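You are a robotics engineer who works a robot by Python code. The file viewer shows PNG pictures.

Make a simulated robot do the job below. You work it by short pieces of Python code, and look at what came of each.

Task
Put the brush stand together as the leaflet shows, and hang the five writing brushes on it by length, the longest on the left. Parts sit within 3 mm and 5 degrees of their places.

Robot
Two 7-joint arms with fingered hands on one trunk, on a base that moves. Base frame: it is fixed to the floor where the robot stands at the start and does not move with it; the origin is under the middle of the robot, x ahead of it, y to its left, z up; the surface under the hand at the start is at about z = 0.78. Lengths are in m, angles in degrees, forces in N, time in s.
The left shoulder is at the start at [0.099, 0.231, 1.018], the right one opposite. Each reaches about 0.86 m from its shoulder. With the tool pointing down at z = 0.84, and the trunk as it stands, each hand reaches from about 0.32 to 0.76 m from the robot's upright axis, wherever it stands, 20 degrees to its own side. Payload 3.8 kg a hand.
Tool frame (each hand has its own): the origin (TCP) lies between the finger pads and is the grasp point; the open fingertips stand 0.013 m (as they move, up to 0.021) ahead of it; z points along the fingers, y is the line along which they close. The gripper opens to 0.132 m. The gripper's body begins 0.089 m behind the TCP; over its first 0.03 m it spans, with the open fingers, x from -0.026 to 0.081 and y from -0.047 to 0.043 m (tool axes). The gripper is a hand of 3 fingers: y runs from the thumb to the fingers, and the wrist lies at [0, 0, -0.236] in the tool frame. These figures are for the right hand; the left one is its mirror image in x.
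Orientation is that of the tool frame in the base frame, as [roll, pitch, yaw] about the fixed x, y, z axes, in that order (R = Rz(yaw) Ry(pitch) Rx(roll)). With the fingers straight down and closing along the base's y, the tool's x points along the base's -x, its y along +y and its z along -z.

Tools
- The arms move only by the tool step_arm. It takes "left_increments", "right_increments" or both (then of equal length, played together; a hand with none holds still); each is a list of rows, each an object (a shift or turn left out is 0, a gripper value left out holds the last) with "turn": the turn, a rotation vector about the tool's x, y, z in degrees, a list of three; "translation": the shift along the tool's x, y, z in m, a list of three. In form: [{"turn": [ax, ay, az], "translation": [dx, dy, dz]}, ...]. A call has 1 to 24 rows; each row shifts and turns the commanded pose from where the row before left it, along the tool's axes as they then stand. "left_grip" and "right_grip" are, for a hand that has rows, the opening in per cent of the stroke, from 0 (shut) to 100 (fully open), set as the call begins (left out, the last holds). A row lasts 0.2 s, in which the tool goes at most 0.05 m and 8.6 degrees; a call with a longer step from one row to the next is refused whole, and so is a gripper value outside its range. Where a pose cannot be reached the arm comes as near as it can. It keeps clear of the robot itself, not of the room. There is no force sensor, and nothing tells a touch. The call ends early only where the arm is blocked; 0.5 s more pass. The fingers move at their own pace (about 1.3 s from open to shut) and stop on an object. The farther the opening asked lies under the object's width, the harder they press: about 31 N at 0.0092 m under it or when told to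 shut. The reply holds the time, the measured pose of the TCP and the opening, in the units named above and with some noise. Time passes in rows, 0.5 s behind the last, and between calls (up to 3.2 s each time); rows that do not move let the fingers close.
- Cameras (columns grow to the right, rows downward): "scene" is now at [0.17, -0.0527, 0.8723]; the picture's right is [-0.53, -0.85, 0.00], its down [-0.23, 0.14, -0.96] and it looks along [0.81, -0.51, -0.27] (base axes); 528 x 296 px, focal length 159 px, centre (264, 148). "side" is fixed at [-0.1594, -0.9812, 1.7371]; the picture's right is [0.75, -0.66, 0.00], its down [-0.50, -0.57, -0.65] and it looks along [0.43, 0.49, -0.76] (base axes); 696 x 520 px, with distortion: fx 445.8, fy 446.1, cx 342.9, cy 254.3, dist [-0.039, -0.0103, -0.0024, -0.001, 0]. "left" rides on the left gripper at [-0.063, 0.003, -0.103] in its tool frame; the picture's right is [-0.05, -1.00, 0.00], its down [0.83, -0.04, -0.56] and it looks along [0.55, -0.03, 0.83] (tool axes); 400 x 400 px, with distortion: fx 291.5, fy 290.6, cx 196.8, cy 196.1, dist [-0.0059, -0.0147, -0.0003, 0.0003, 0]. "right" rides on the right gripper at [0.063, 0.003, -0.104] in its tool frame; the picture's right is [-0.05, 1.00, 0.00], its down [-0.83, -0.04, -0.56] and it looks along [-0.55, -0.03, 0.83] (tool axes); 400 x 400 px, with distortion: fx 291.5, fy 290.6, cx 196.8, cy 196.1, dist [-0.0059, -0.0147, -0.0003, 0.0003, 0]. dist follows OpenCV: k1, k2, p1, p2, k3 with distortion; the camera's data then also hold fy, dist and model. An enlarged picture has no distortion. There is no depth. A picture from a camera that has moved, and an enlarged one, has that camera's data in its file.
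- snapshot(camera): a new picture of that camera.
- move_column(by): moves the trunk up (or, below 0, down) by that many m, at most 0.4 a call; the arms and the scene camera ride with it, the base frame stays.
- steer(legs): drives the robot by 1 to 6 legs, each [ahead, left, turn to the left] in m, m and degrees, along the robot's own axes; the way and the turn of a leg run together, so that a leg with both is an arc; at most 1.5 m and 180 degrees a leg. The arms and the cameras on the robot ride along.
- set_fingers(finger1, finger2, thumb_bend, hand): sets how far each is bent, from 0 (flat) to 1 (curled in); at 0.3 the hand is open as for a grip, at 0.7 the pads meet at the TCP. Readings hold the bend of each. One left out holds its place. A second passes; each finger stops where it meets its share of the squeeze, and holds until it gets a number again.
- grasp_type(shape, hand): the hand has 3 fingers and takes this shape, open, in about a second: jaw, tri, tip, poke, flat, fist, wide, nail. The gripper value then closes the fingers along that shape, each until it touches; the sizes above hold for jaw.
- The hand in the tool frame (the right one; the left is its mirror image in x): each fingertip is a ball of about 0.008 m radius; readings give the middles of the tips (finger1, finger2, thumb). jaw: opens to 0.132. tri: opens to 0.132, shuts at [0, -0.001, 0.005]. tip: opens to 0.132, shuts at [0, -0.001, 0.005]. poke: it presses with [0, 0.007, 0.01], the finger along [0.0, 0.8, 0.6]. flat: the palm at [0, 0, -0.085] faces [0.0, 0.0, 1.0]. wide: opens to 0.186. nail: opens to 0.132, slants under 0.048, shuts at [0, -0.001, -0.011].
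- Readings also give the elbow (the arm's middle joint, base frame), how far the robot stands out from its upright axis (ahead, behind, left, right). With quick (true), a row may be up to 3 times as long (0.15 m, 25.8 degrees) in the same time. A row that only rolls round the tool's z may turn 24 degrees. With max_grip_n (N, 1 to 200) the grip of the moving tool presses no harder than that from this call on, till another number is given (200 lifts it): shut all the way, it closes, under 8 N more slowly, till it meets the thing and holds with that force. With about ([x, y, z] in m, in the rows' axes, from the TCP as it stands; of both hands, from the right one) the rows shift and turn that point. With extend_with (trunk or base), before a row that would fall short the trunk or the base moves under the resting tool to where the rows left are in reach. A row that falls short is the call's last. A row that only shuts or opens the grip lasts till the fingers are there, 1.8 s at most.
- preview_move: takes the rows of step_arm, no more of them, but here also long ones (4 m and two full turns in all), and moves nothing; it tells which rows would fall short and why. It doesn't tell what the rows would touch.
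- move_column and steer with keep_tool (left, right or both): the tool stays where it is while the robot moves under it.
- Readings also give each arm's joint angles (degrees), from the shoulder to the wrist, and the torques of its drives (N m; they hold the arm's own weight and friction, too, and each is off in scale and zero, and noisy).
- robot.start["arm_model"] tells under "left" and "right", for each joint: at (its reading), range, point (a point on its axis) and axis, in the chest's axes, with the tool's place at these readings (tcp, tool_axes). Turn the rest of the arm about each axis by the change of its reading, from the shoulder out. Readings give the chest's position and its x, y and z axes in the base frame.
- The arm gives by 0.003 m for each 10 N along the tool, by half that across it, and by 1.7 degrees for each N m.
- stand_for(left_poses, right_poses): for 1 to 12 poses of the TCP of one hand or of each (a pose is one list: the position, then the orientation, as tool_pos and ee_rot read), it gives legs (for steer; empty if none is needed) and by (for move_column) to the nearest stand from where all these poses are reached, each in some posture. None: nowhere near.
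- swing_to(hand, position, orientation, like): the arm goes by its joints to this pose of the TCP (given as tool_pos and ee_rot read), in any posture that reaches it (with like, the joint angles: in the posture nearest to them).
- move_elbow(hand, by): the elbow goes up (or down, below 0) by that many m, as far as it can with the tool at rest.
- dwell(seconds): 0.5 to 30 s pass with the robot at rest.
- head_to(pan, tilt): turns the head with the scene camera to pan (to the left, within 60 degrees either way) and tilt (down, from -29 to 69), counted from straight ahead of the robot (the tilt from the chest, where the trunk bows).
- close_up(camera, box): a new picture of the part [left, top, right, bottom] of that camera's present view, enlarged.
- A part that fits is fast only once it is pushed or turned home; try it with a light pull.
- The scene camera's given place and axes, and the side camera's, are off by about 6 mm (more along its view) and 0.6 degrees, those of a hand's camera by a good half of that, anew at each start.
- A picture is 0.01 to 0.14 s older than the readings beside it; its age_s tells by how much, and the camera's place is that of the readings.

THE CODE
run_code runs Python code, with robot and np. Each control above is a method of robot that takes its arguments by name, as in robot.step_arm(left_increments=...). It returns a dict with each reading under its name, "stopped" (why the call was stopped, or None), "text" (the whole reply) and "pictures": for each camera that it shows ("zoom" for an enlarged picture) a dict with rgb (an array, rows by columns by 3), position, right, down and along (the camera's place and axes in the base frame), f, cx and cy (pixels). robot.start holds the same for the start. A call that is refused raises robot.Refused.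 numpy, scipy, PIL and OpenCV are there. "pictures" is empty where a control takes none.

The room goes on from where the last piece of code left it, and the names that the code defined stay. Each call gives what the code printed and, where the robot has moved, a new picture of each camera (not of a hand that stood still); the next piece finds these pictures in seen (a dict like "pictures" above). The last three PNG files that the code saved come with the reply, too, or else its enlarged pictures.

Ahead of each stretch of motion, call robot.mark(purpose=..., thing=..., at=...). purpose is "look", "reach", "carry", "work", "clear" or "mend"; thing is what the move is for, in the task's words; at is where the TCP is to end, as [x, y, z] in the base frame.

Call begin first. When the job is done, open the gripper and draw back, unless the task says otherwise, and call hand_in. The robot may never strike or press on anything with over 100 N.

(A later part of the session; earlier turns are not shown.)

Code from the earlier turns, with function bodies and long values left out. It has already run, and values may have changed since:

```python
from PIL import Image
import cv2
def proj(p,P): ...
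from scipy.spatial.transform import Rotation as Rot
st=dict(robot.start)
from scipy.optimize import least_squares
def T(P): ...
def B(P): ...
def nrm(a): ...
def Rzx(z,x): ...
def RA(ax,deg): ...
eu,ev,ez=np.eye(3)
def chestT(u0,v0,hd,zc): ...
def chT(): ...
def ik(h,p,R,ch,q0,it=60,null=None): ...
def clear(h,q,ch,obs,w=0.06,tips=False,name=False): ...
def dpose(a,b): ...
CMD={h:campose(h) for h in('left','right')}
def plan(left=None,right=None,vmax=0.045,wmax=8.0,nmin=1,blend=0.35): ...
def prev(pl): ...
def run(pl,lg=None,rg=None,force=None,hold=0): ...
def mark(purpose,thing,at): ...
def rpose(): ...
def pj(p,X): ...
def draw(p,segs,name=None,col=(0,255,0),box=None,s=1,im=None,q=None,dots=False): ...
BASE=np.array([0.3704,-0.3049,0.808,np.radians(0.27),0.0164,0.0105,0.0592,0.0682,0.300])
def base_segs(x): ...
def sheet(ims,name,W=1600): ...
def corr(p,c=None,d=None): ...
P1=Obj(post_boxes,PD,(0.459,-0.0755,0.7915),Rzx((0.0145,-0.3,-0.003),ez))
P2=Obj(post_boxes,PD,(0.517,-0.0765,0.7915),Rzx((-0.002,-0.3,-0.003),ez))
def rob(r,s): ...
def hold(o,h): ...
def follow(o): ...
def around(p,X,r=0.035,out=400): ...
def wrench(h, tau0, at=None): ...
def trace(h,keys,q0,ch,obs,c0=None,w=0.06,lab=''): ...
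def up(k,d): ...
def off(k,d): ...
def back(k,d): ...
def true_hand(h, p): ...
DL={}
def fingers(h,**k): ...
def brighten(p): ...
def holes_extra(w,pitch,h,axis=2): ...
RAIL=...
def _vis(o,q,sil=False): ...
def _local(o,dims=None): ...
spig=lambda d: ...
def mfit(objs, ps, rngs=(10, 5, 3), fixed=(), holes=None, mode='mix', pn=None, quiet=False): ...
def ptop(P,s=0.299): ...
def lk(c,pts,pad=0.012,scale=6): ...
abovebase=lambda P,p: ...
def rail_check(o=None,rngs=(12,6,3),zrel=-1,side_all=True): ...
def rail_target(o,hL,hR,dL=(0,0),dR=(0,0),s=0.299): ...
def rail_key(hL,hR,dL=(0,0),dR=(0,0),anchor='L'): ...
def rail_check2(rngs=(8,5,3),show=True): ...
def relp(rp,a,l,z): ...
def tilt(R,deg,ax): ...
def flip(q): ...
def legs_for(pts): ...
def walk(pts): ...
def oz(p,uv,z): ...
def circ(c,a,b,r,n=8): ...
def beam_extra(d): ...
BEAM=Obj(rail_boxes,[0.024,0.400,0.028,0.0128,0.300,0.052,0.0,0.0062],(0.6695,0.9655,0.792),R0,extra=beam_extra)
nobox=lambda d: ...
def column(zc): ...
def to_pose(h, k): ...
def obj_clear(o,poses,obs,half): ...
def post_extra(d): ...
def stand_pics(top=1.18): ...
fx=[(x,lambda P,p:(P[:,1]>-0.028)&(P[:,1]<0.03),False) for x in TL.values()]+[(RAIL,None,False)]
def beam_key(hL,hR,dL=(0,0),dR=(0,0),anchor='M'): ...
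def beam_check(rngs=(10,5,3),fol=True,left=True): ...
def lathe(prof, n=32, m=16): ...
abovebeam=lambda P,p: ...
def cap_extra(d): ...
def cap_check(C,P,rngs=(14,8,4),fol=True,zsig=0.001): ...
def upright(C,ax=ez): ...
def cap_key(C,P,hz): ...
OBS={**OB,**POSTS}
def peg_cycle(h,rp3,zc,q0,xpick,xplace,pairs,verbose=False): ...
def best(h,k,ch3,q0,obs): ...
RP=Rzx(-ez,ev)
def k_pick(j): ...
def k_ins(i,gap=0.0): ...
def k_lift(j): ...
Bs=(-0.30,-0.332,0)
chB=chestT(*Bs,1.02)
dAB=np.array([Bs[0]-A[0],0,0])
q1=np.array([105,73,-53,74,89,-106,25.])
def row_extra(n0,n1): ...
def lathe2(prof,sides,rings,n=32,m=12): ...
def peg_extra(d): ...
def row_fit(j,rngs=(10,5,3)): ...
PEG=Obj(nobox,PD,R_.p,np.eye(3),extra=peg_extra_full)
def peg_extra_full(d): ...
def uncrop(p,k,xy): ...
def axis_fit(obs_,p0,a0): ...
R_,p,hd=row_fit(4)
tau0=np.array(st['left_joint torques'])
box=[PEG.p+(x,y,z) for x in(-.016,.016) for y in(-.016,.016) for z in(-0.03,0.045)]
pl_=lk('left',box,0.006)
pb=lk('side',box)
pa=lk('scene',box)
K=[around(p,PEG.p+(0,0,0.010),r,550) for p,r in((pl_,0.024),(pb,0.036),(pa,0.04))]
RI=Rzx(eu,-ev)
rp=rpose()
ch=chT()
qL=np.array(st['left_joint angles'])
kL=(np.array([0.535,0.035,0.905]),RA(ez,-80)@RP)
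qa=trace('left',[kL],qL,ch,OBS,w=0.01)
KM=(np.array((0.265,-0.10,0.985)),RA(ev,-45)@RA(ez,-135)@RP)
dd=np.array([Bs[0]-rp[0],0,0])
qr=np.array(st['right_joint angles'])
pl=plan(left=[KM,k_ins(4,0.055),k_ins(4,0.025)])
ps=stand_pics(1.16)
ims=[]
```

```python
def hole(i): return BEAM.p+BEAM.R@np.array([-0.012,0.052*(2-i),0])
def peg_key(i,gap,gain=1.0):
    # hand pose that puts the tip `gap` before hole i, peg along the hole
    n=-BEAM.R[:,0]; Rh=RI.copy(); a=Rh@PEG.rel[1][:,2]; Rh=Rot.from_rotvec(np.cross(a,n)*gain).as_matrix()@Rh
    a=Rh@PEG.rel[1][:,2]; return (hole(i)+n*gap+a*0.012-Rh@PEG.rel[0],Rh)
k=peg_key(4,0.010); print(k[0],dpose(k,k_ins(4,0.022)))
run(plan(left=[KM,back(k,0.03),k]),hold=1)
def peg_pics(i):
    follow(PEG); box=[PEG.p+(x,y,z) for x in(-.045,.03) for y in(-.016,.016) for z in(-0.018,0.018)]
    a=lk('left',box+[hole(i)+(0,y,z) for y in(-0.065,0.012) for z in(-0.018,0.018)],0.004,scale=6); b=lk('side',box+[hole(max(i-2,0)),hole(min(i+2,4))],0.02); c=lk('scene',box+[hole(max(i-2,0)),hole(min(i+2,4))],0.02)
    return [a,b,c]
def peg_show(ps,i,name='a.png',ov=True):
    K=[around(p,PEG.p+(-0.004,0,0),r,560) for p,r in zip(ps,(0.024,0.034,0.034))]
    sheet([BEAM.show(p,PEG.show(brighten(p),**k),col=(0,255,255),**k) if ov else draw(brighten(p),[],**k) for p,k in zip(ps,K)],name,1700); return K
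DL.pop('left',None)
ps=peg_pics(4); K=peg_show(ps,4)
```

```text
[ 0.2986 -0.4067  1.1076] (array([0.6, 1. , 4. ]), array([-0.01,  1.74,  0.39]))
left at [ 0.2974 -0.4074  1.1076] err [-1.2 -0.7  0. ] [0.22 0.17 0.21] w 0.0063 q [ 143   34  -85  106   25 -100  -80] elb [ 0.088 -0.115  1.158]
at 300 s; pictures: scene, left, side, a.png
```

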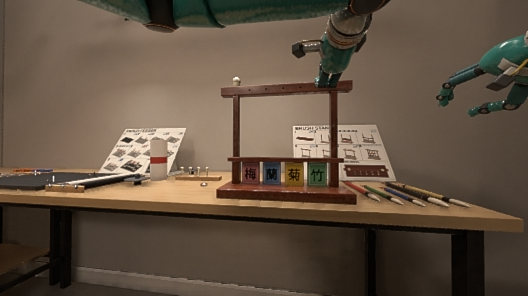

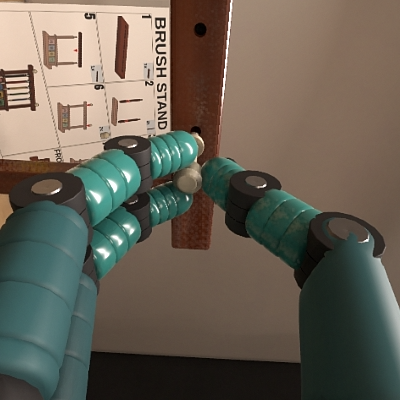

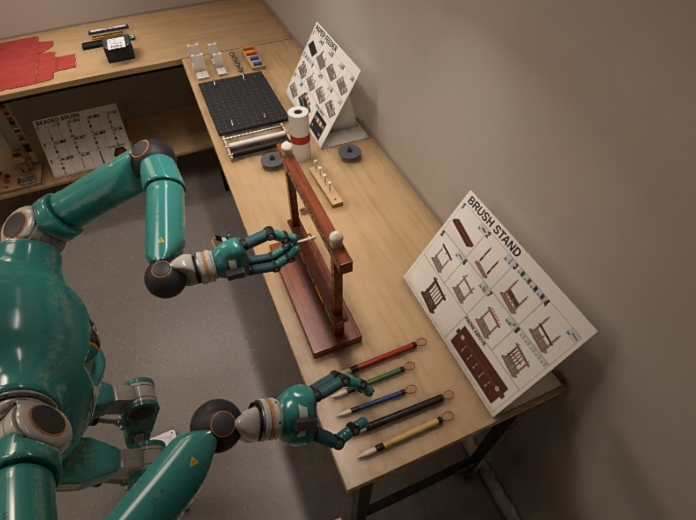

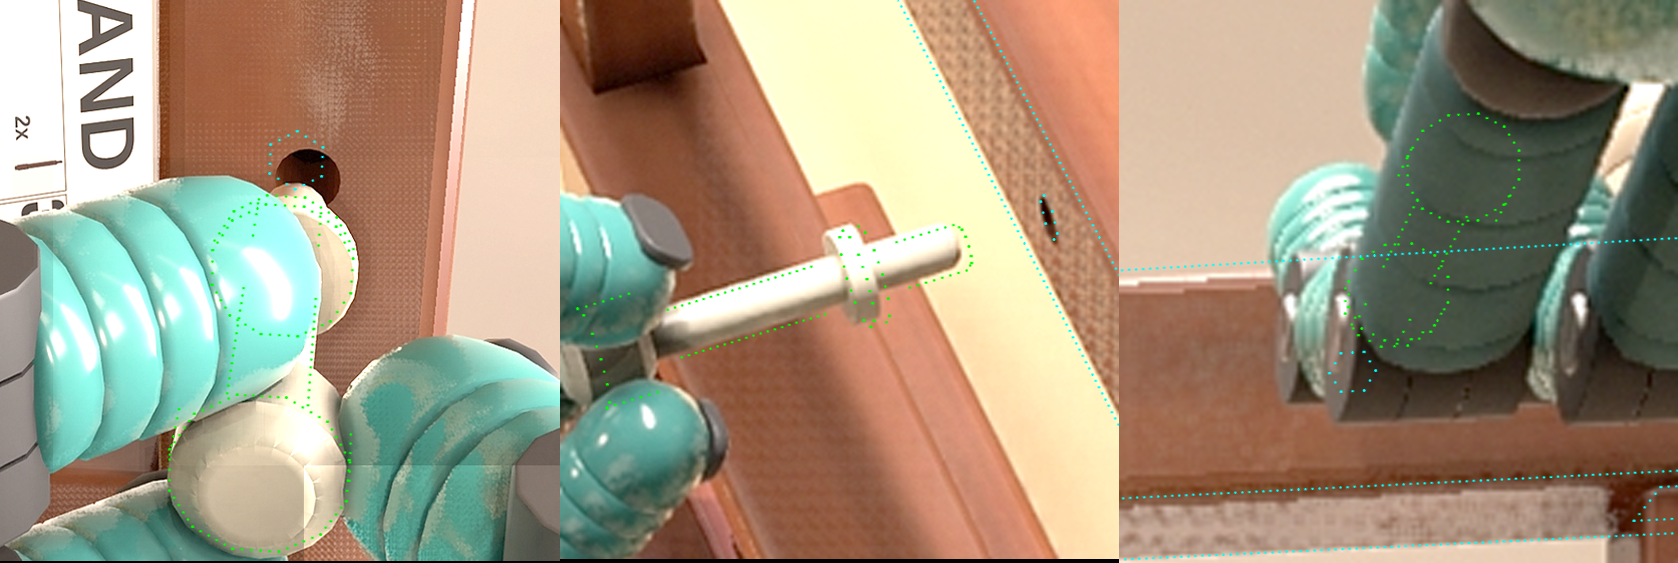

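```python
from scipy.ndimage import map_coordinates, gaussian_filter1d
PCYL=[(-0.012,-0.0112,0.0022),(-0.0112,0,0.0029),(0,0.002,0.006),(0.002,0.0294,0.003),(0.0294,0.0359,0.0062),(0.0359,0.0371,0.005)]
def hits(C,X,cyls):
    d=X-C; out=np.zeros(len(X),bool); a=d[:,0]**2+d[:,1]**2; b=C[0]*d[:,0]+C[1]*d[:,1]
    for z0,z1,r in cyls:
        c=C[0]**2+C[1]**2-r*r; D=b*b-a*c; s=np.sqrt(np.maximum(D,0)); t0,t1=(-b-s)/a,(-b+s)/a
        u0,u1=(z0-C[2])/d[:,2],(z1-C[2])/d[:,2]; out|=(D>0)&(np.maximum(t0,np.minimum(u0,u1))<np.minimum(t1,np.maximum(u0,u1)))
    return out
def contour(o,p,cyls,step=0.0008,na=48):
    C=(T(corr(p)['position'])-o.p)@o.R; X=[];N=[]
    for z0,z1,r in cyls:
        for z in np.arange(z0+step/2,z1,step):
            w=nrm(np.cross(ez,C)); X+=[w*r+ez*z,-w*r+ez*z]; N+=[w,-w]
        for z,sg in((z0,-1),(z1,1)):
            for t in np.arange(na)*2*np.pi/na:
                e=np.array([np.cos(t),np.sin(t),0]); x=e*r+ez*z; n=nrm(np.cross(np.cross(ez,e),x-C)); X.append(x); N.append(n if n@(e+sg*ez)>0 else -n)
    X,N=np.array(X),np.array(N); k=~hits(C,X+N*0.00012,cyls)&hits(C,X-N*0.00012,cyls)&~hits(C,X+N*0.0007,cyls)
    return X[k],N[k]
def profile_edges(p,Xw,Nw,R):
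    uv=pj(p,Xw); n=pj(p,Xw+Nw*0.001)-uv; sc=np.linalg.norm(n,axis=1); n/=sc[:,None]
    t=np.linspace(-R-0.6,R+0.6,int((2*R+1.2)/0.1)+1); P=uv[:,None]+n[:,None]*(t[None,:,None]*sc[:,None,None])
    im=p['rgb'].astype(float); H,W=im.shape[:2]; ok=((P[...,0]>1)&(P[...,0]<W-2)&(P[...,1]>1)&(P[...,1]<H-2)).all(1)
    c=np.stack([map_coordinates(im[...,i],[P[...,1],P[...,0]],order=1) for i in range(3)],-1)
    return uv,n,sc,t,c,ok
def sil_meas(o,p,cyls,R,inside):
    X,N=contour(o,p,cyls); uv,n,sc,t,c,ok=profile_edges(p,X@o.R.T+o.p,N@o.R.T,R)
    s=max(1.2,8/np.median(sc)); g=np.linalg.norm(gaussian_filter1d(np.sqrt(c),s,axis=1,order=1),axis=2); g=g*np.exp(-0.5*(t/(R*1.1))**2)*(np.abs(t)<=R)
    i=g.argmax(1); ar=np.arange(len(i)); cin=c[ar,np.maximum(i-6,0)]; cout=c[ar,np.minimum(i+6,len(t)-1)]
    teal=lambda x:(x[:,1]>x[:,0]*1.1)
    ok&=inside(cin)&~teal(cout)&~teal(cin)&(np.linalg.norm(np.sqrt(cin)-np.sqrt(cout),axis=1)>0.9)&(np.abs(t[i])<R-0.05)
    return X[ok],(uv+n*(t[i]*sc)[:,None])[ok],n[ok],sc[ok]
ivory=lambda c:(c[:,2]>0.58*c[:,0])&(c[:,1]>0.8*c[:,0])&(c[:,0]>45)
def sil_fit(o,ps,cyls,Rs=(2.0,1.0,0.6),inside=ivory,prior=(0.003,0.08),zc=0.02):
    p0,R0=o.p.copy(),o.R.copy()
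    for R in Rs:
        M=[sil_meas(o,p,cyls,R,inside) for p in ps]
        def pose(x):
            Rn=o.R@Rot.from_rotvec([x[3],x[4],0]).as_matrix(); return o.p+x[:3]+(o.R[:,2]-Rn[:,2])*zc,Rn
        def f(x):
            pp,Rn=pose(x)
            return np.concatenate([rob(((pj(p,X@Rn.T+pp)-uv)*n).sum(1)/sc/0.15,max(1,R*2))/np.sqrt(max(len(X),30)/30) for p,(X,uv,n,sc) in zip(ps,M) if len(X)]+[(pp+Rn[:,2]*zc-p0-R0[:,2]*zc)/prior[0],(Rn[:,2]-R0[:,2])/prior[1]])
        o.p,o.R=pose(least_squares(f,np.zeros(5),x_scale=0.001).x)
    print('  fit',[(len(X),round(float(np.median(np.abs(((pj(p,X@o.R.T+o.p)-uv)*n).sum(1)/sc))),2) if len(X) else 0) for p,(X,uv,n,sc) in zip(ps,M)],'moved',((o.p-p0)*1000).round(1),np.degrees(o.R[:,2]-R0[:,2]).round(1))
    return M
def hole_edges(p,i,R):
    t=np.arange(36)*np.pi/18; N=np.outer(np.cos(t),BEAM.R[:,1])+np.outer(np.sin(t),BEAM.R[:,2]); X=hole(i)+N*0.0031
    uv,n,sc,tt,c,ok=profile_edges(p,X,N,R); g=gaussian_filter1d(np.sqrt(c[...,0]),1.5,axis=1,order=1)*(np.abs(tt)<=R); j=g.argmax(1); ar=np.arange(36)
    cin=c[ar,np.maximum(j-5,0)]; cout=c[ar,np.minimum(j+5,len(tt)-1)]
    ok&=(cin[:,0]<0.62*cout[:,0])&(cout[:,0]>1.3*cout[:,1])&(cin[:,1]<=cin[:,0]+4)
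    return X[ok],(uv+n*(tt[j]*sc)[:,None])[ok],n[ok],sc[ok]
def reg_holes(p,idx,Rs=(2.8,1.5,0.7),pn=0.003,an=0.002):
    for R in Rs:
        M=[hole_edges(p,i,R) for i in idx]; X,uv,n,sc=[np.concatenate([m[k] for m in M]) for k in range(4)]
        f=lambda d:np.r_[rob(((proj(corr(p,None,d),B(X))-uv)*n).sum(1)/sc/0.12,max(1,R*3))/2,d[:3]/pn,d[3:]/an]
        p['d']=least_squares(f,p.get('d',np.zeros(6)),x_scale=0.001).x
    print('  hand cam',[len(m[0]) for m in M],'med %.2f'%np.median(np.abs(((pj(p,X)-uv)*n).sum(1)/sc)),(T(corr(p)['position']-corr(p,None,np.zeros(6))['position'])*1000).round(1),np.degrees(p['d'][3:]).round(2))
    DL[p['cam']]=p['d'].copy()
def dark_centre(p,X,r=9):
    uv=pj(p,X); x,y=np.round(uv).astype(int); w=p['rgb'][y-2*r:y+2*r+1,x-r:x+r+1,0].astype(float); m=np.maximum(np.median(w)*0.6-w,0)
    if w.shape!=(4*r+1,2*r+1) or m.sum()<30: return None
    yy,xx=np.mgrid[-2*r:2*r+1,-r:r+1]; return np.array([x+(m*xx).sum()/m.sum(),y+(m*yy).sum()/m.sum()])
def reg_side(p,idx):
    ob=[(hole(i),dark_centre(p,hole(i))) for i in idx]; ob=[o for o in ob if o[1] is not None]; d0=p.get('d',np.zeros(6)).copy()
    f=lambda d:np.r_[np.concatenate([proj(corr(p,None,d),B(X))-uv for X,uv in ob])/0.4,(d-d0)[:3]/0.002,(d-d0)[3:]/0.0001]
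    p['d']=least_squares(f,d0,x_scale=0.001).x; print('  side',len(ob),[(pj(p,X)-uv).round(1).tolist() for X,uv in ob],((p['d']-d0)[:3]*1000).round(1))
FILLED=[]
def peg_check(i,Rs=(2.0,1.0,0.6),show=True,first=False):
    ps=peg_pics(i)[:2]; free=[j for j in range(5) if j not in FILLED]
    reg_holes(ps[0],[j for j in(i-1,i) if j in free]); reg_side(ps[1],[j for j in free if abs(j-i)<=1])
    tr=true_hand('left',ps[0]); PEG.p=tr[0]+tr[1]@PEG.rel[0]; PEG.R=tr[1]@PEG.rel[1]
    M=sil_fit(PEG,ps,PCYL,Rs); PEG.rel=(tr[1].T@(PEG.p-tr[0]),tr[1].T@PEG.R)
    tip=PEG.p-0.012*PEG.R[:,2]; d=(tip-hole(i))@BEAM.R; a=-PEG.R[:,2]@BEAM.R
    print('tip - hole',(d*1000).round(1),'axis (v,z) deg',np.degrees(a[1:]).round(1),'rel',(PEG.rel[0]*1000).round(1))
    ims=[]
    for p,m,r in zip(ps,M,(0.024,0.032)):
        k=around(p,PEG.p+(0.003 if p['cam']=='side' else -0.004,0,0),r,700); im=draw(brighten(p),[],**k); l,t=max(int(k['box'][0]),0),max(int(k['box'][1]),0); f=lambda uv:tuple(int(v*16) for v in((uv-(l,t)+.5)*k['s']-.5))
        for uv in pj(p,contour(PEG,p,PCYL)[0]@PEG.R.T+PEG.p): cv2.circle(im,f(uv),14,(0,200,0),-1,cv2.LINE_AA,4)
        for uv in m[1]: cv2.circle(im,f(uv),10,(255,0,255),-1,cv2.LINE_AA,4)
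        for a_,b_ in circ(hole(i),BEAM.R[:,1],BEAM.R[:,2],0.0031,24): cv2.circle(im,f(pj(p,a_)),14,(0,255,255),-1,cv2.LINE_AA,4)
        ims.append(im)
    sheet(ims,'a.png',1450); return d,a
d,a=peg_check(4)
```

```text
hand cam [0, 25] med 0.02 [ 0.4  1.7 -1.2] [ 0.01 -0.   -0.  ]
  side 2 [[0.0, 0.1], [-0.0, -0.1]] [0.1 0.  0.2]
  fit [(60, 0.06), (104, 0.11)] moved [-0.9 -0.1  0.4] [ 0.  -0.1 -0.7]
tip - hole [-11.6   1.2  -0.8] axis (v,z) deg [0.3 0.5] rel [ 1.9  1.8 37.2]
at 300 s; pictures: a.png
```

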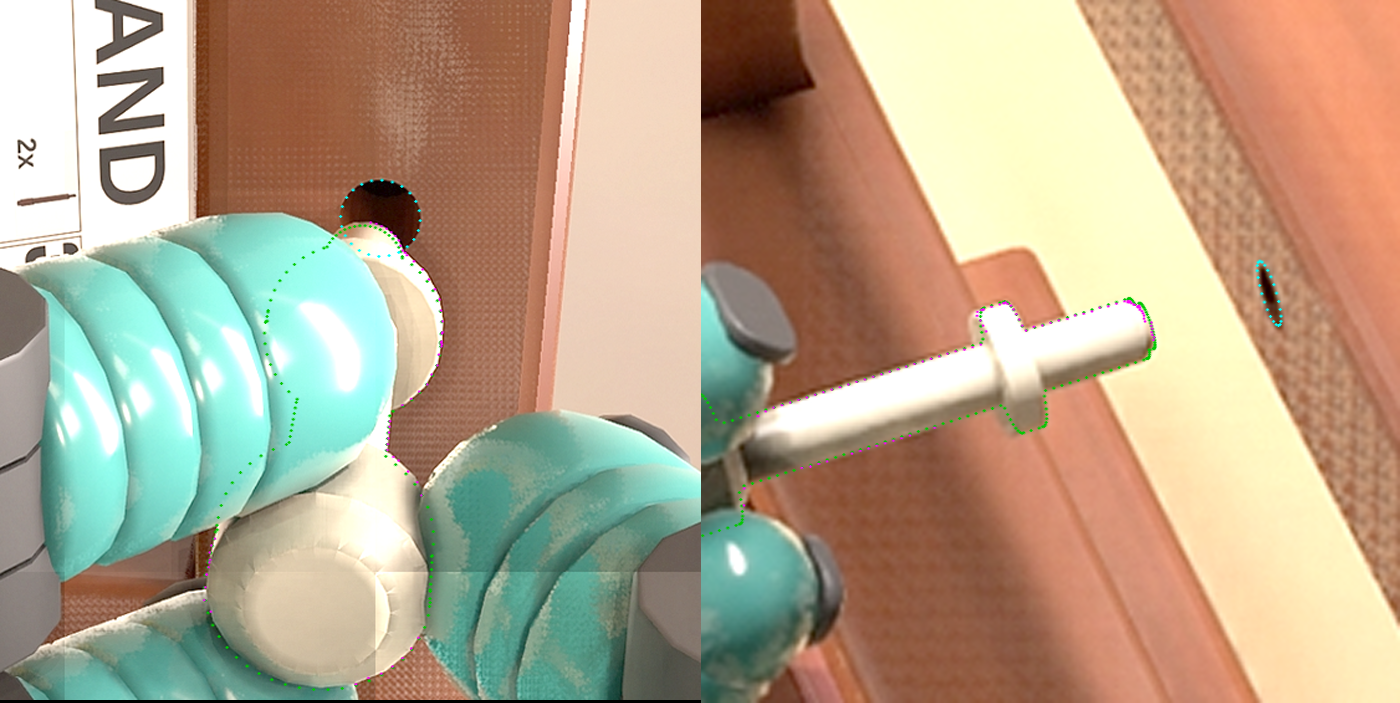

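```python
def peg_move(d,a,gap,rot=True,vmax=0.005,hold=1,extra=(0,0)):
    c=CMD['left']; tip=PEG.p-0.012*PEG.R[:,2]; dR=Rot.from_rotvec(np.cross(-PEG.R[:,2],BEAM.R[:,0])).as_matrix() if rot else np.eye(3)
    tgt=tip+BEAM.R@np.array([-gap-d[0],-d[1]+extra[0],-d[2]+extra[1]]); k=(tgt+dR@(c[0]-tip),dR@c[1]); du=-gap-d[0]
    ks=[off(k,-BEAM.R[:,0]*du*0.5),k] if du>0.006 else [k]
    return run(plan(left=ks,vmax=vmax,wmax=1),hold=hold)
peg_move(d,a,0.0015); tau0=np.array(st['left_joint torques'])
d,a=peg_check(4)
```

```text
left at [ 0.3093 -0.4059  1.1085] err [ 0.6  1.7 -0.4] [ 0.13  0.16 -0.07] w 0.0063 q [142  34 -85 104  25 -98 -80] elb [ 0.087 -0.11   1.154]
  hand cam [0, 0] med nan [ 0. -0.  0.] [-0. -0. -0.]
  side 2 [[-0.4, 1.7], [0.4, -1.6]] [-0.  -0.8  4.1]
  fit [(56, 0.12), (103, 0.16)] moved [-0.4  0.6  0.1] [-0.   0.1  0. ]
tip - hole [-0.5  0.9  0.9] axis (v,z) deg [-0.3 -0. ] rel [ 1.3  1.7 36.8]
at 301 s; pictures: scene, left, side, a.png
```

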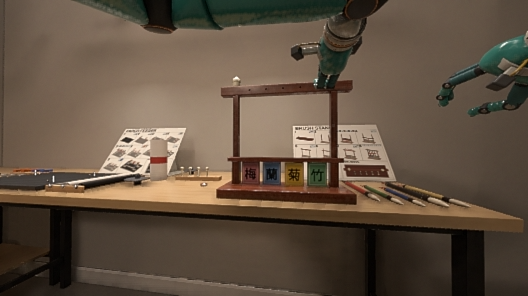

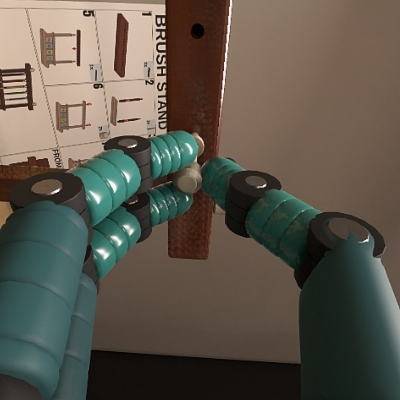

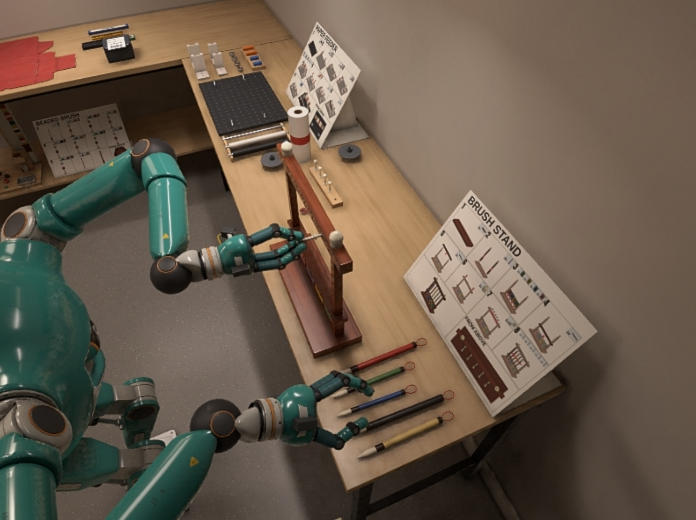

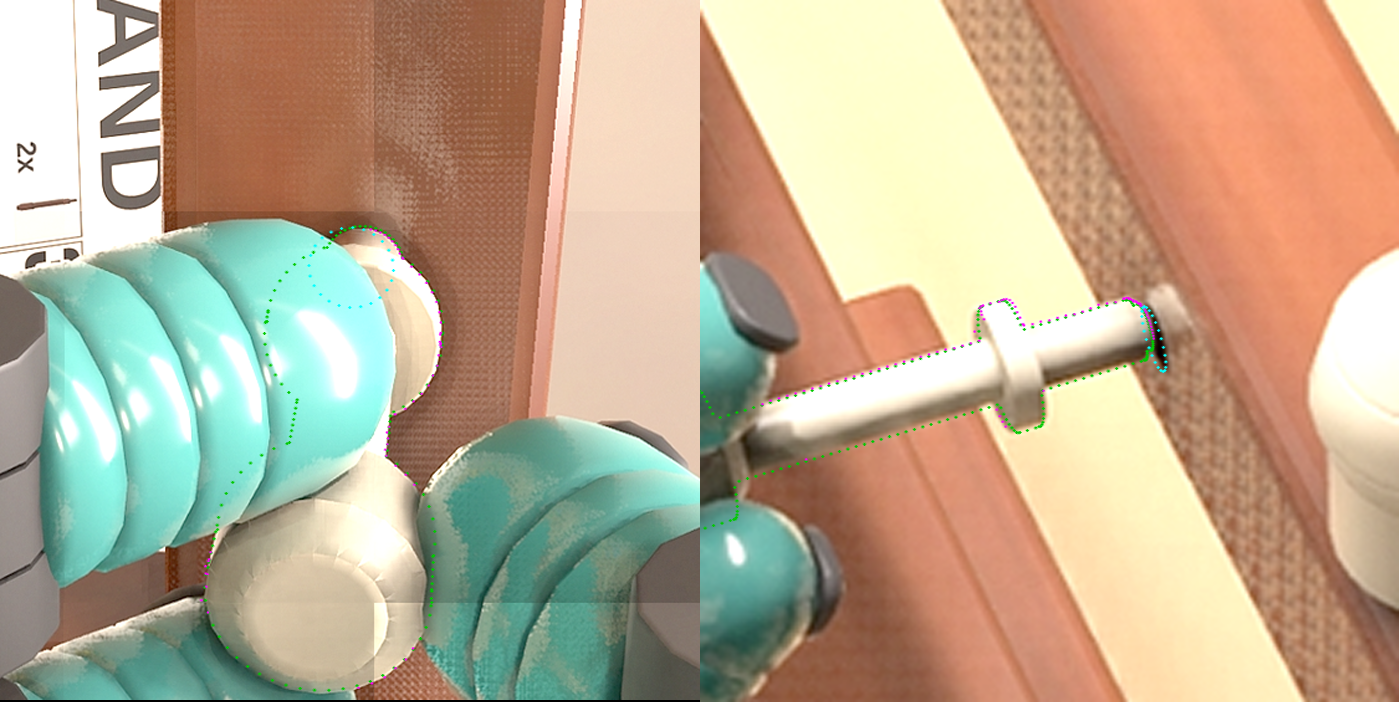

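```python
ps=peg_pics(4); p=ps[0]; print(p['rgb'].shape,pj(p,hole(3)))
k=around(p,hole(3),0.02,500); im=draw(p,circ(hole(3),BEAM.R[:,1],BEAM.R[:,2],0.0031,24),dots=True,**k)
t=np.arange(36)*np.pi/18; N=np.outer(np.cos(t),BEAM.R[:,1])+np.outer(np.sin(t),BEAM.R[:,2]); uv,n,sc,tt,c,ok=profile_edges(p,hole(3)+N*0.0031,N,2.8); print(ok.sum(),c[0,::6].round())
sheet([im,cv2.resize(p['rgb'],None,fx=0.5,fy=0.5)],'a.png')
```

```text
(948, 750, 3) [ 430.5785 -334.8661]
0 [[0. 0. 0.]
 [0. 0. 0.]
 [0. 0. 0.]
 [0. 0. 0.]
 [0. 0. 0.]
 [0. 0. 0.]
 [0. 0. 0.]
 [0. 0. 0.]
 [0. 0. 0.]
 [0. 0. 0.]
 [0. 0. 0.]
 [0. 0. 0.]]
at 301 s; pictures: a.png
```

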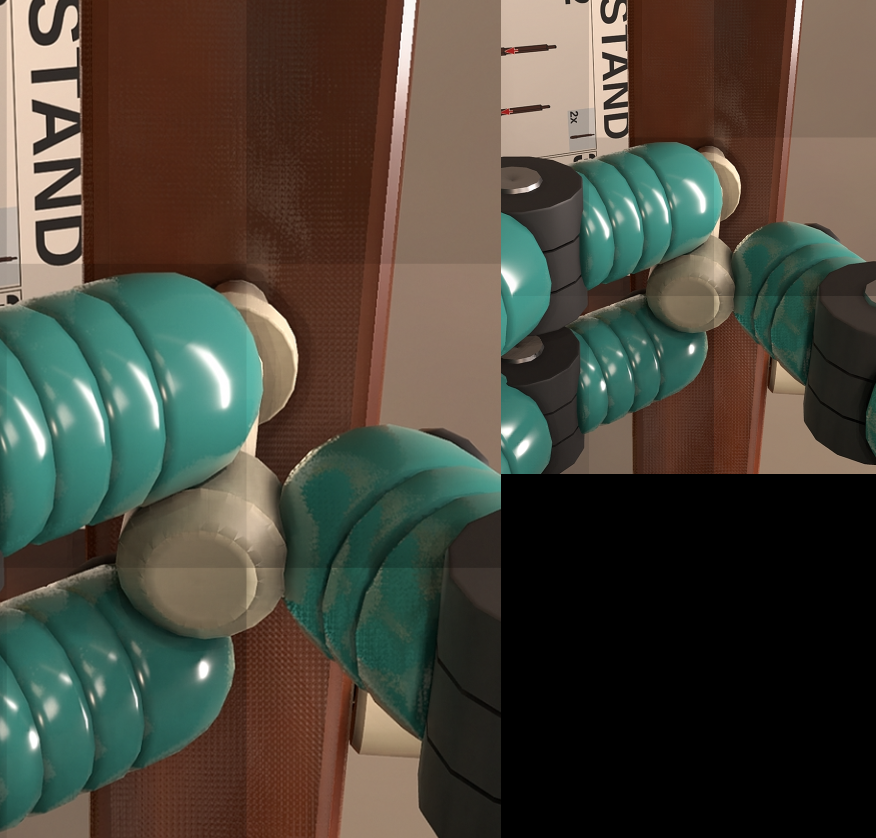

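```python
def peg_pics(i):
    follow(PEG); box=[PEG.p+(x,y,z) for x in(-.04,.02) for y in(-.010,.010) for z in(-0.012,0.012)]
    a=lk('left',box+[hole(i)+(0,y,z) for y in(0.062,-0.012) for z in(-0.018,0.018)],0.003,scale=6); b=lk('side',box+[hole(max(i-1,0)),hole(min(i+1,4))],0.02)
    return [a,b]
def reg_holes(p,idx,Rs=(2.8,1.5,0.7),pn=0.002,an=0.002):
    d0=p.get('d',np.zeros(6)).copy()
    for R in Rs:
        M=[hole_edges(p,i,R) for i in idx]; X,uv,n,sc=[np.concatenate([m[k] for m in M]) for k in range(4)]
        if len(X)<8: print('  hand cam: no holes'); return
        f=lambda d:np.r_[rob(((proj(corr(p,None,d),B(X))-uv)*n).sum(1)/sc/0.12,max(1,R*3))/2,(d-d0)[:3]/pn,(d-d0)[3:]/an]
        p['d']=least_squares(f,p.get('d',np.zeros(6)),x_scale=0.001).x
    print('  hand cam',[len(m[0]) for m in M],'med %.2f'%np.median(np.abs(((pj(p,X)-uv)*n).sum(1)/sc)),(T(corr(p)['position']-corr(p,None,np.zeros(6))['position'])*1000).round(1),np.degrees(p['d'][3:]).round(2))
    DL[p['cam']]=p['d'].copy()
def peg_check(i,Rs=(2.0,1.0,0.6),near=False):
    ps=peg_pics(i); free=[j for j in range(5) if j not in FILLED and not(near and j==i)]
    idx=[j for j in(i-1,i) if j in free]
    if idx: reg_holes(ps[0],idx)
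    if not near: reg_side(ps[1],[j for j in free if abs(j-i)<=1]); DL['side']=ps[1]['d'].copy()
    tr=true_hand('left',ps[0]); PEG.p=tr[0]+tr[1]@PEG.rel[0]; PEG.R=tr[1]@PEG.rel[1]
    M=sil_fit(PEG,ps,PCYL,Rs); PEG.rel=(tr[1].T@(PEG.p-tr[0]),tr[1].T@PEG.R)
    tip=PEG.p-0.012*PEG.R[:,2]; d=(tip-hole(i))@BEAM.R; a=-PEG.R[:,2]@BEAM.R
    print('tip - hole',(d*1000).round(1),'axis (v,z) deg',np.degrees(a[1:]).round(1),'rel',(PEG.rel[0]*1000).round(1))
    ims=[]
    for p,m,r in zip(ps,M,(0.024,0.032)):
        k=around(p,PEG.p+(0.003 if p['cam']=='side' else -0.004,0,0),r,700); im=draw(brighten(p),[],**k); l,t=max(int(k['box'][0]),0),max(int(k['box'][1]),0); f=lambda uv:tuple(int(v*16) for v in((uv-(l,t)+.5)*k['s']-.5))
        for uv in pj(p,contour(PEG,p,PCYL)[0]@PEG.R.T+PEG.p): cv2.circle(im,f(uv),14,(0,200,0),-1,cv2.LINE_AA,4)
        for uv in m[1]: cv2.circle(im,f(uv),10,(255,0,255),-1,cv2.LINE_AA,4)
        for a_,b_ in circ(hole(i),BEAM.R[:,1],BEAM.R[:,2],0.0031,24): cv2.circle(im,f(pj(p,a_)),14,(0,255,255),-1,cv2.LINE_AA,4)
        ims.append(im)
    sheet(ims,'a.png',1450); return d,a
p=peg_pics(4)[1]; reg_side(p,[3]); DL['side']=p['d'].copy()
d,a=peg_check(4,near=True)
```

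```text
side 1 [[0.0, 0.0]] [0.2 0.1 0. ]
  hand cam [28] med 0.68 [ 0.  0. -0.] [-0. -0. -0.]
  fit [(55, 0.07), (101, 0.13)] moved [-0.1 -0.4 -0.2] [-0.  0.  0.]
tip - hole [-0.6  0.4  0.8] axis (v,z) deg [-0.4 -0.1] rel [ 1.7  1.9 36.8]
at 301 s; pictures: a.png
```

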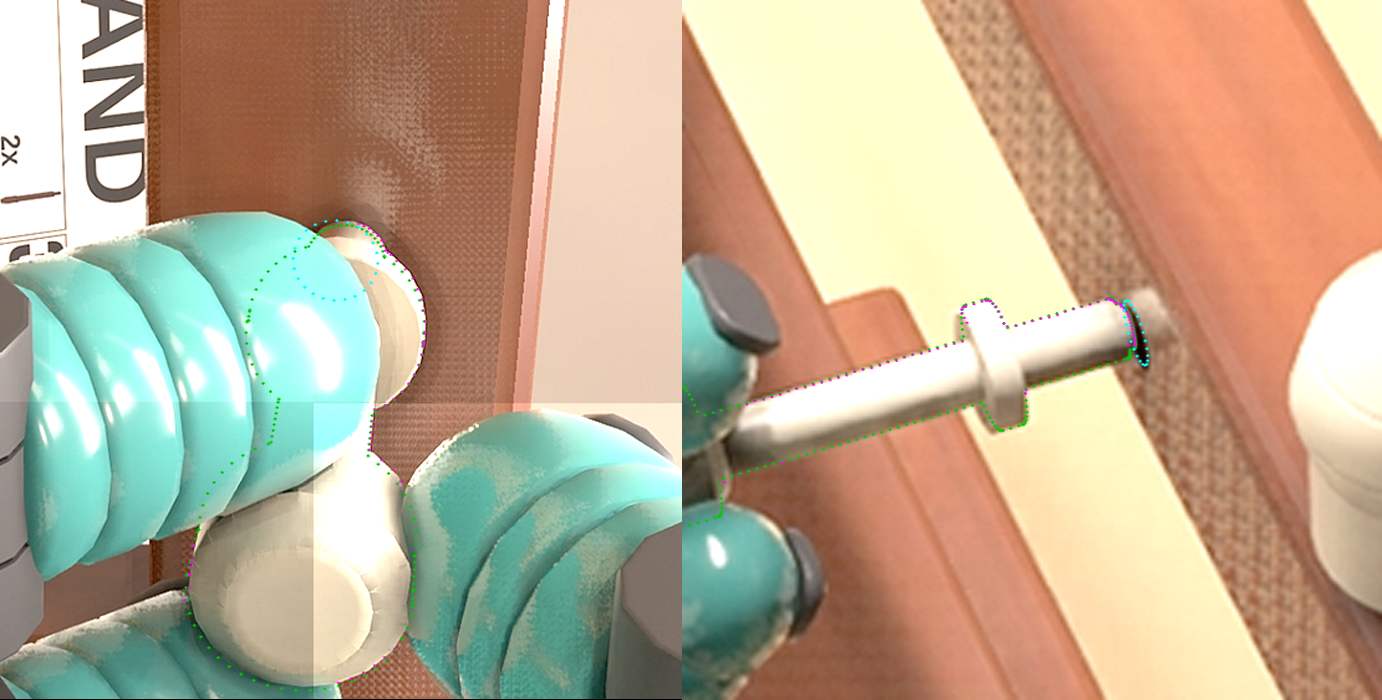

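```python
def reg_holes(p,idx,Rs=(2.8,1.5,0.7),pn=0.002,an=0.002):
    d0=p.get('d',np.zeros(6)).copy(); p['d']=d0.copy()
    for R in Rs:
        M=[hole_edges(p,i,R) for i in idx]; X,uv,n,sc=[np.concatenate([m[k] for m in M]) for k in range(4)]
        if len(X)<8: print('  hand cam: no holes'); return
        d1=p['d'].copy(); f=lambda x:np.r_[rob(((proj(corr(p,None,d1+x),B(X))-uv)*n).sum(1)/sc/0.12,max(1,R*3))/2,(d1+x-d0)[:3]/pn,(d1+x-d0)[3:]/an]
        p['d']=d1+least_squares(f,np.zeros(6),x_scale=0.001).x
    print('  hand cam',[len(m[0]) for m in M],'med %.2f'%np.median(np.abs(((pj(p,X)-uv)*n).sum(1)/sc)),(T(corr(p)['position']-corr(p,None,np.zeros(6))['position'])*1000).round(1),np.degrees(p['d'][3:]).round(2))
    DL[p['cam']]=p['d'].copy()
d,a=peg_check(4,near=True)
```

```text
hand cam [36] med 0.18 [-4.4  0.5 -1. ] [ 0.   -0.01 -0.  ]
  fit [(56, 0.02), (58, 0.02)] moved [0.4 0.2 0.1] [ 0.  -0.1 -0.1]
tip - hole [-4.6  1.2 -0.1] axis (v,z) deg [-0.3  0. ] rel [ 1.6  1.7 37.2]
at 301 s; pictures: a.png
```

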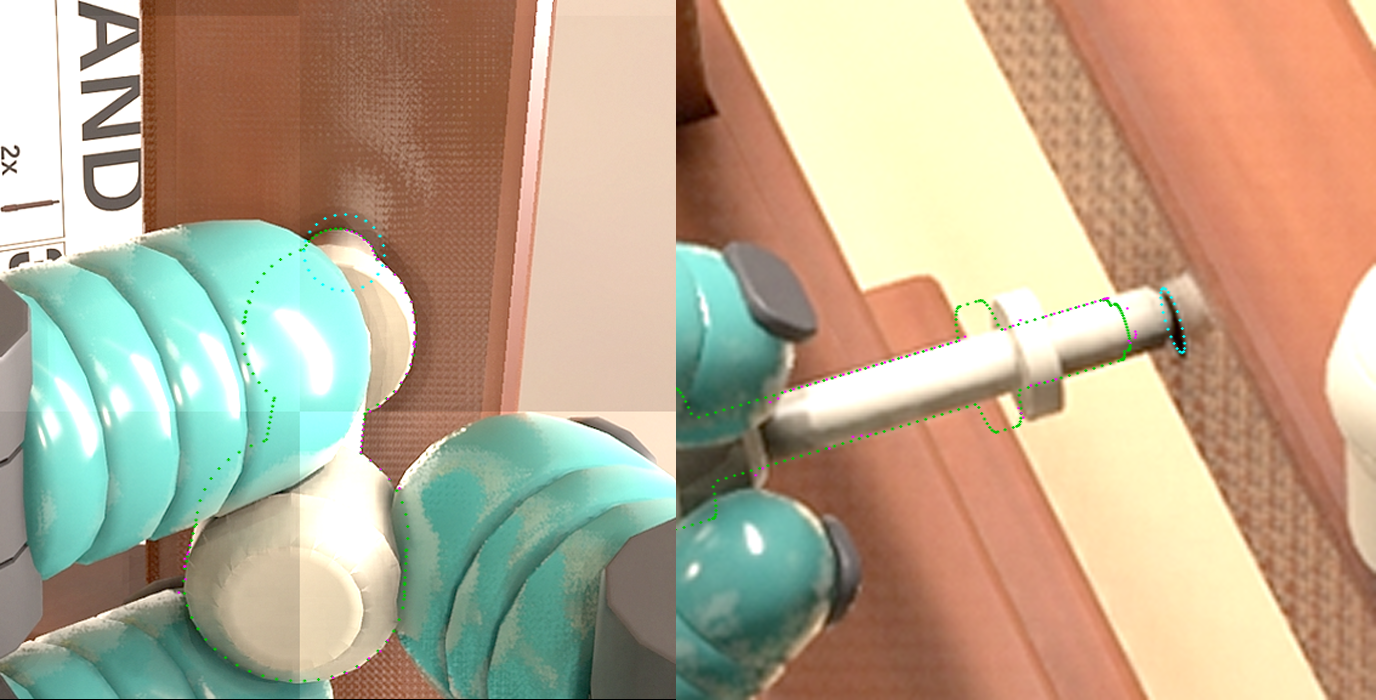

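```python
def reg_holes(p,idx,Rs=(2.8,1.5,0.7),pn=0.002,an=0.002):
    d0=p.get('d',np.zeros(6)).copy(); p['d']=d0.copy()
    for R in Rs:
        M=[hole_edges(p,i,R) for i in idx]; X,uv,n,sc=[np.concatenate([m[k] for m in M]) for k in range(4)]
        if len(X)<8: print('  hand cam: no holes'); return
        d1=p['d'].copy(); f=lambda x:np.r_[rob((((proj(corr(p,None,d1+x[:6]),B(X))-uv)*n).sum(1)/sc+x[6]*1000)/0.12,max(1,R*3))/2,(d1+x[:6]-d0)[:3]/pn,(d1+x[:6]-d0)[3:]/an,x[6]/0.001]
        x=least_squares(f,np.zeros(7),x_scale=0.001).x; p['d']=d1+x[:6]
    print('  hand cam',[len(m[0]) for m in M],'dr %.2f'%(x[6]*1000),(T(corr(p)['position']-corr(p,None,np.zeros(6))['position'])*1000).round(1),np.degrees(p['d'][3:]).round(2))
    DL[p['cam']]=p['d'].copy()
DL.pop('left')
d,a=peg_check(4,near=True)
```

```text
hand cam [36] dr -0.45 [-0.   0.6 -1. ] [ 0.   -0.01 -0.01]
  fit [(57, 0.05), (102, 0.06)] moved [-0.2 -0.1 -0.1] [ 0.  -0.1  0. ]
tip - hole [-0.4  1.2 -0.2] axis (v,z) deg [-0.2 -0. ] rel [ 1.6  1.8 37. ]
at 301 s; pictures: a.png
```

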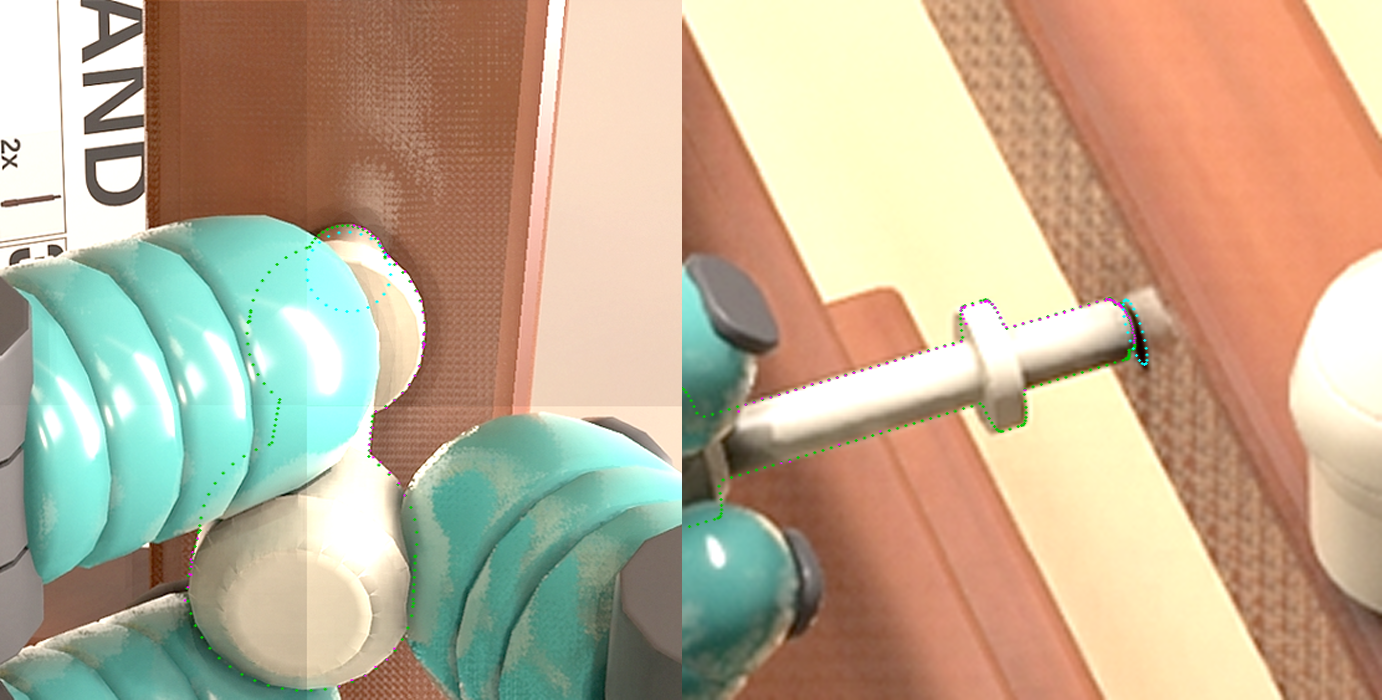

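```python
peg_move(d,a,0.0002,rot=False,extra=(-0.0002,0))
d,a=peg_check(4,near=True); print(wrench('left',tau0))
```

```text
left at [ 0.3088 -0.4087  1.109 ] err [-0.1  0.2 -0. ] [ 0.1   0.17 -0.04] w 0.0063 q [142  34 -85 104  25 -98 -81] elb [ 0.092 -0.108  1.152]
  hand cam [36] dr -0.40 [ 0.   2.1 -1.5] [ 0.02 -0.01 -0.01]
  fit [(58, 0.04), (105, 0.1)] moved [ 0.4 -0.   0. ] [ 0.  -0.1  0. ]
tip - hole [-0.4 -0.  -0.1] axis (v,z) deg [-0.1 -0. ] rel [ 1.7  1.7 37.4]
(array([ 0.1,  1.2, -0.7]), array([ 0.02, -0.19, -0.31]))
at 301 s; pictures: scene, side, a.png
```

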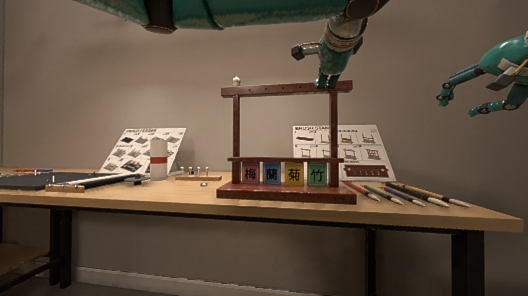

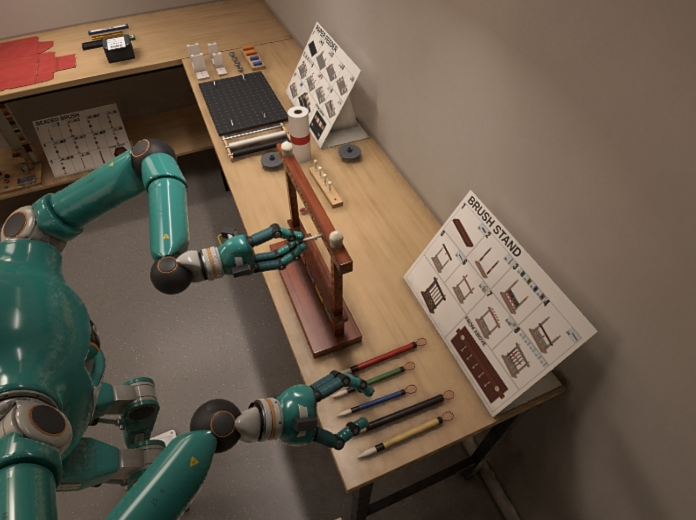

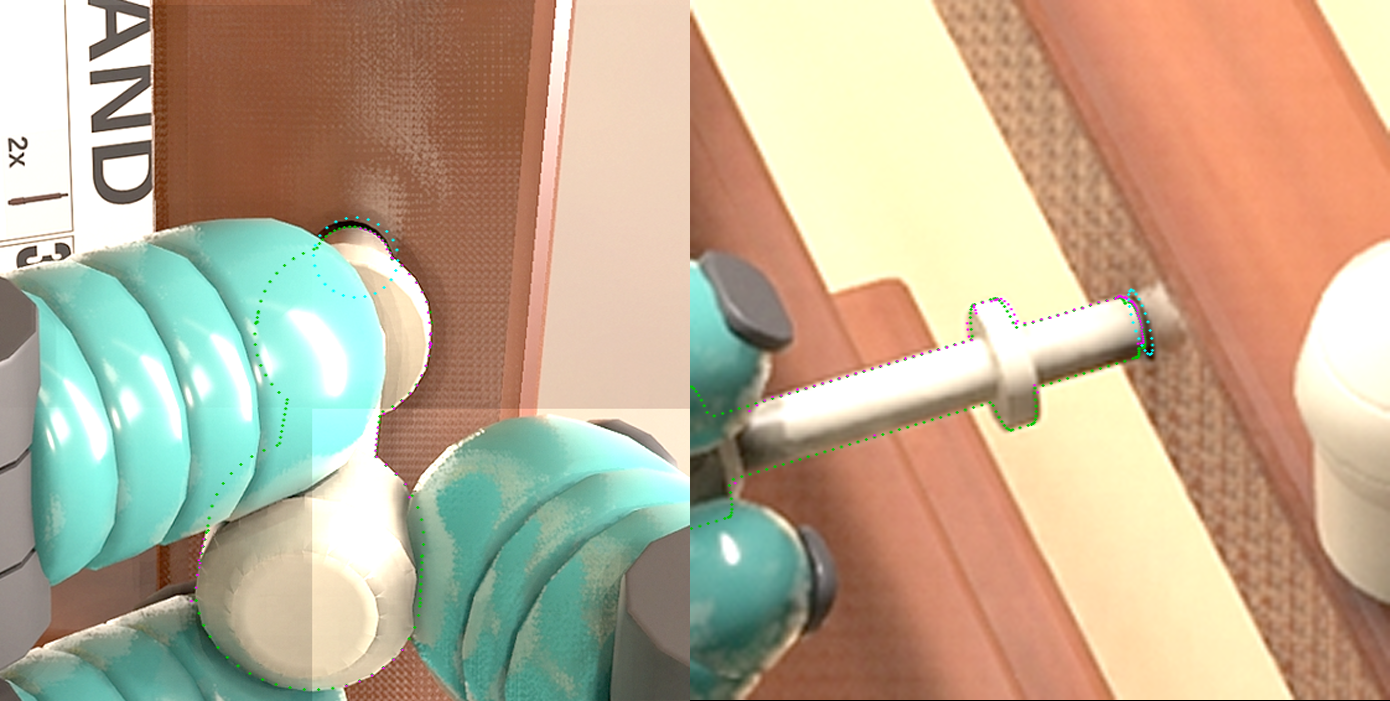

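```python
def side_view(i,name='a.png',r=0.04):
    p=lk('side',[hole(i)+(x,y,z) for x in(-0.05,0.03) for y in(-0.06,0.06) for z in(-0.02,0.02)],0.005)
    j=[j for j in(i-1,i+1) if 0<=j<5 and j not in FILLED]
    if j:
        uv=dark_centre(p,hole(j[0]))
        if uv is not None: e=pj(p,hole(j[0])+eu*0.001)-pj(p,hole(j[0])); print('beam pushed back by %.1f mm'%((uv-pj(p,hole(j[0])))@e/(e@e)))
    k=around(p,hole(i)-(0.012,0,0),r,800); im=BEAM.show(brighten(p),col=(0,255,255),**k); Image.fromarray(im).save(name); return p
mark('work','peg',k_ins(4)[0])
run(plan(left=[off(CMD['left'],BEAM.R[:,0]*0.0065)],vmax=0.002),hold=1); print(wrench('left',tau0))
p=side_view(4)
```

```text
left at [ 0.3156 -0.4085  1.1087] err [ 0.1  0.4 -0.3] [ 0.05  0.22 -0.07] w 0.0063 q [142  34 -85 103  25 -97 -81] elb [ 0.09  -0.111  1.154]
(array([ 0.7, -0.7,  0.1]), array([0.06, 0.06, 0.08]))
beam pushed back by 2.3 mm
at 303 s; pictures: scene, left, side, a.png
```

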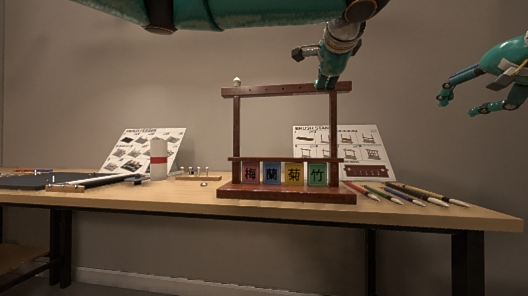

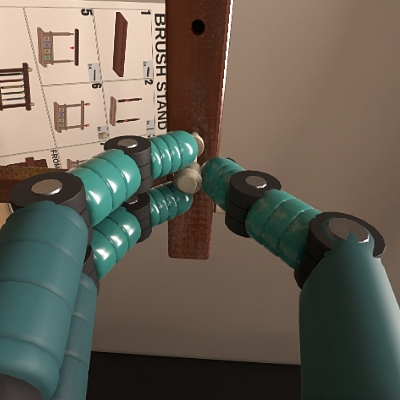

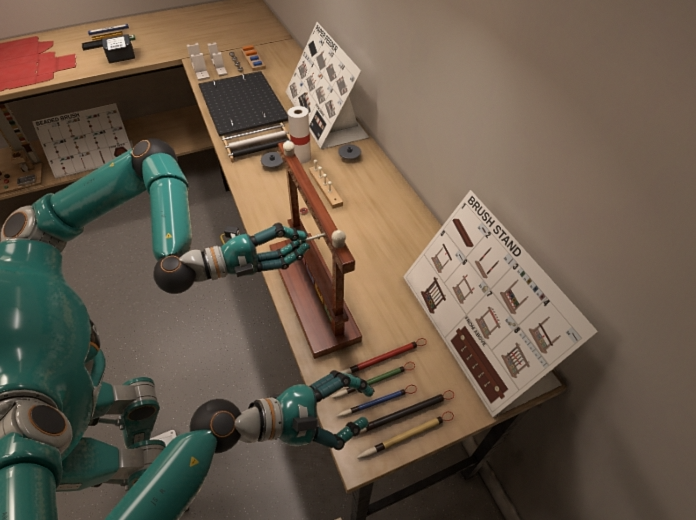

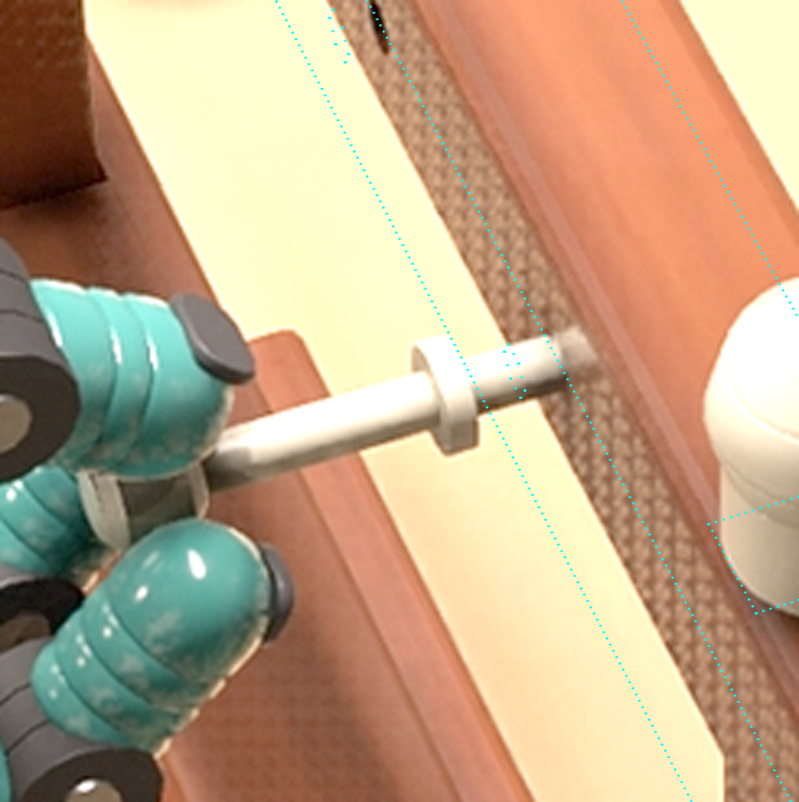

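```python
B0=(BEAM.p.copy(),BEAM.R.copy()); P10=P1.R.copy(); P20=P2.R.copy()
def beam_side(p,rngs=(18,9,4,3)):
    # only shift along u and yaw are seen well from the side
    BEAM.fit([p],rngs=rngs,prior=((0.01,0.0003,0.0003),(0.0005,0.0005,0.02)),sil=False,mode='mix')
p=lk('side',[(0.36,-0.09,1.16),(0.38,-0.52,1.16),(0.30,-0.11,0.78),(0.30,-0.50,0.78),(0.42,-0.5,0.78),(0.39,-0.09,1.16)],0.005)
BEAM.p=BEAM.p+(0.0045,0,0); beam_side(p)
follow(PEG); M=sil_fit(PEG,[p],PCYL,prior=(0.002,0.01)); print('depth',((PEG.p-0.012*PEG.R[:,2]-hole(4))@BEAM.R*1000).round(1))
pa=lk('scene',[(0.30,-0.11,0.77),(0.30,-0.50,0.77),(0.37,-0.11,0.82),(0.37,-0.5,0.82)],0.005)
im=BEAM.show(brighten(p)); im=draw(p,base_segs(BASE),im=im,col=(0,255,255),dots=True)
sheet([im,brighten(pa)['rgb']],'a.png',1600)
```

```text
p [ 0.3744 -0.3041  1.104 ] moved [-0. -0. -0.] [-0.  -0.   0.1] n,med [(177, 1.08)] 
  fit [(67, 0.05)] moved [-0.   0.3  0.4] [ 0.  -0.  -0.2]
depth [ 1.6 -1.7  1.5]
at 303 s; pictures: a.png
```

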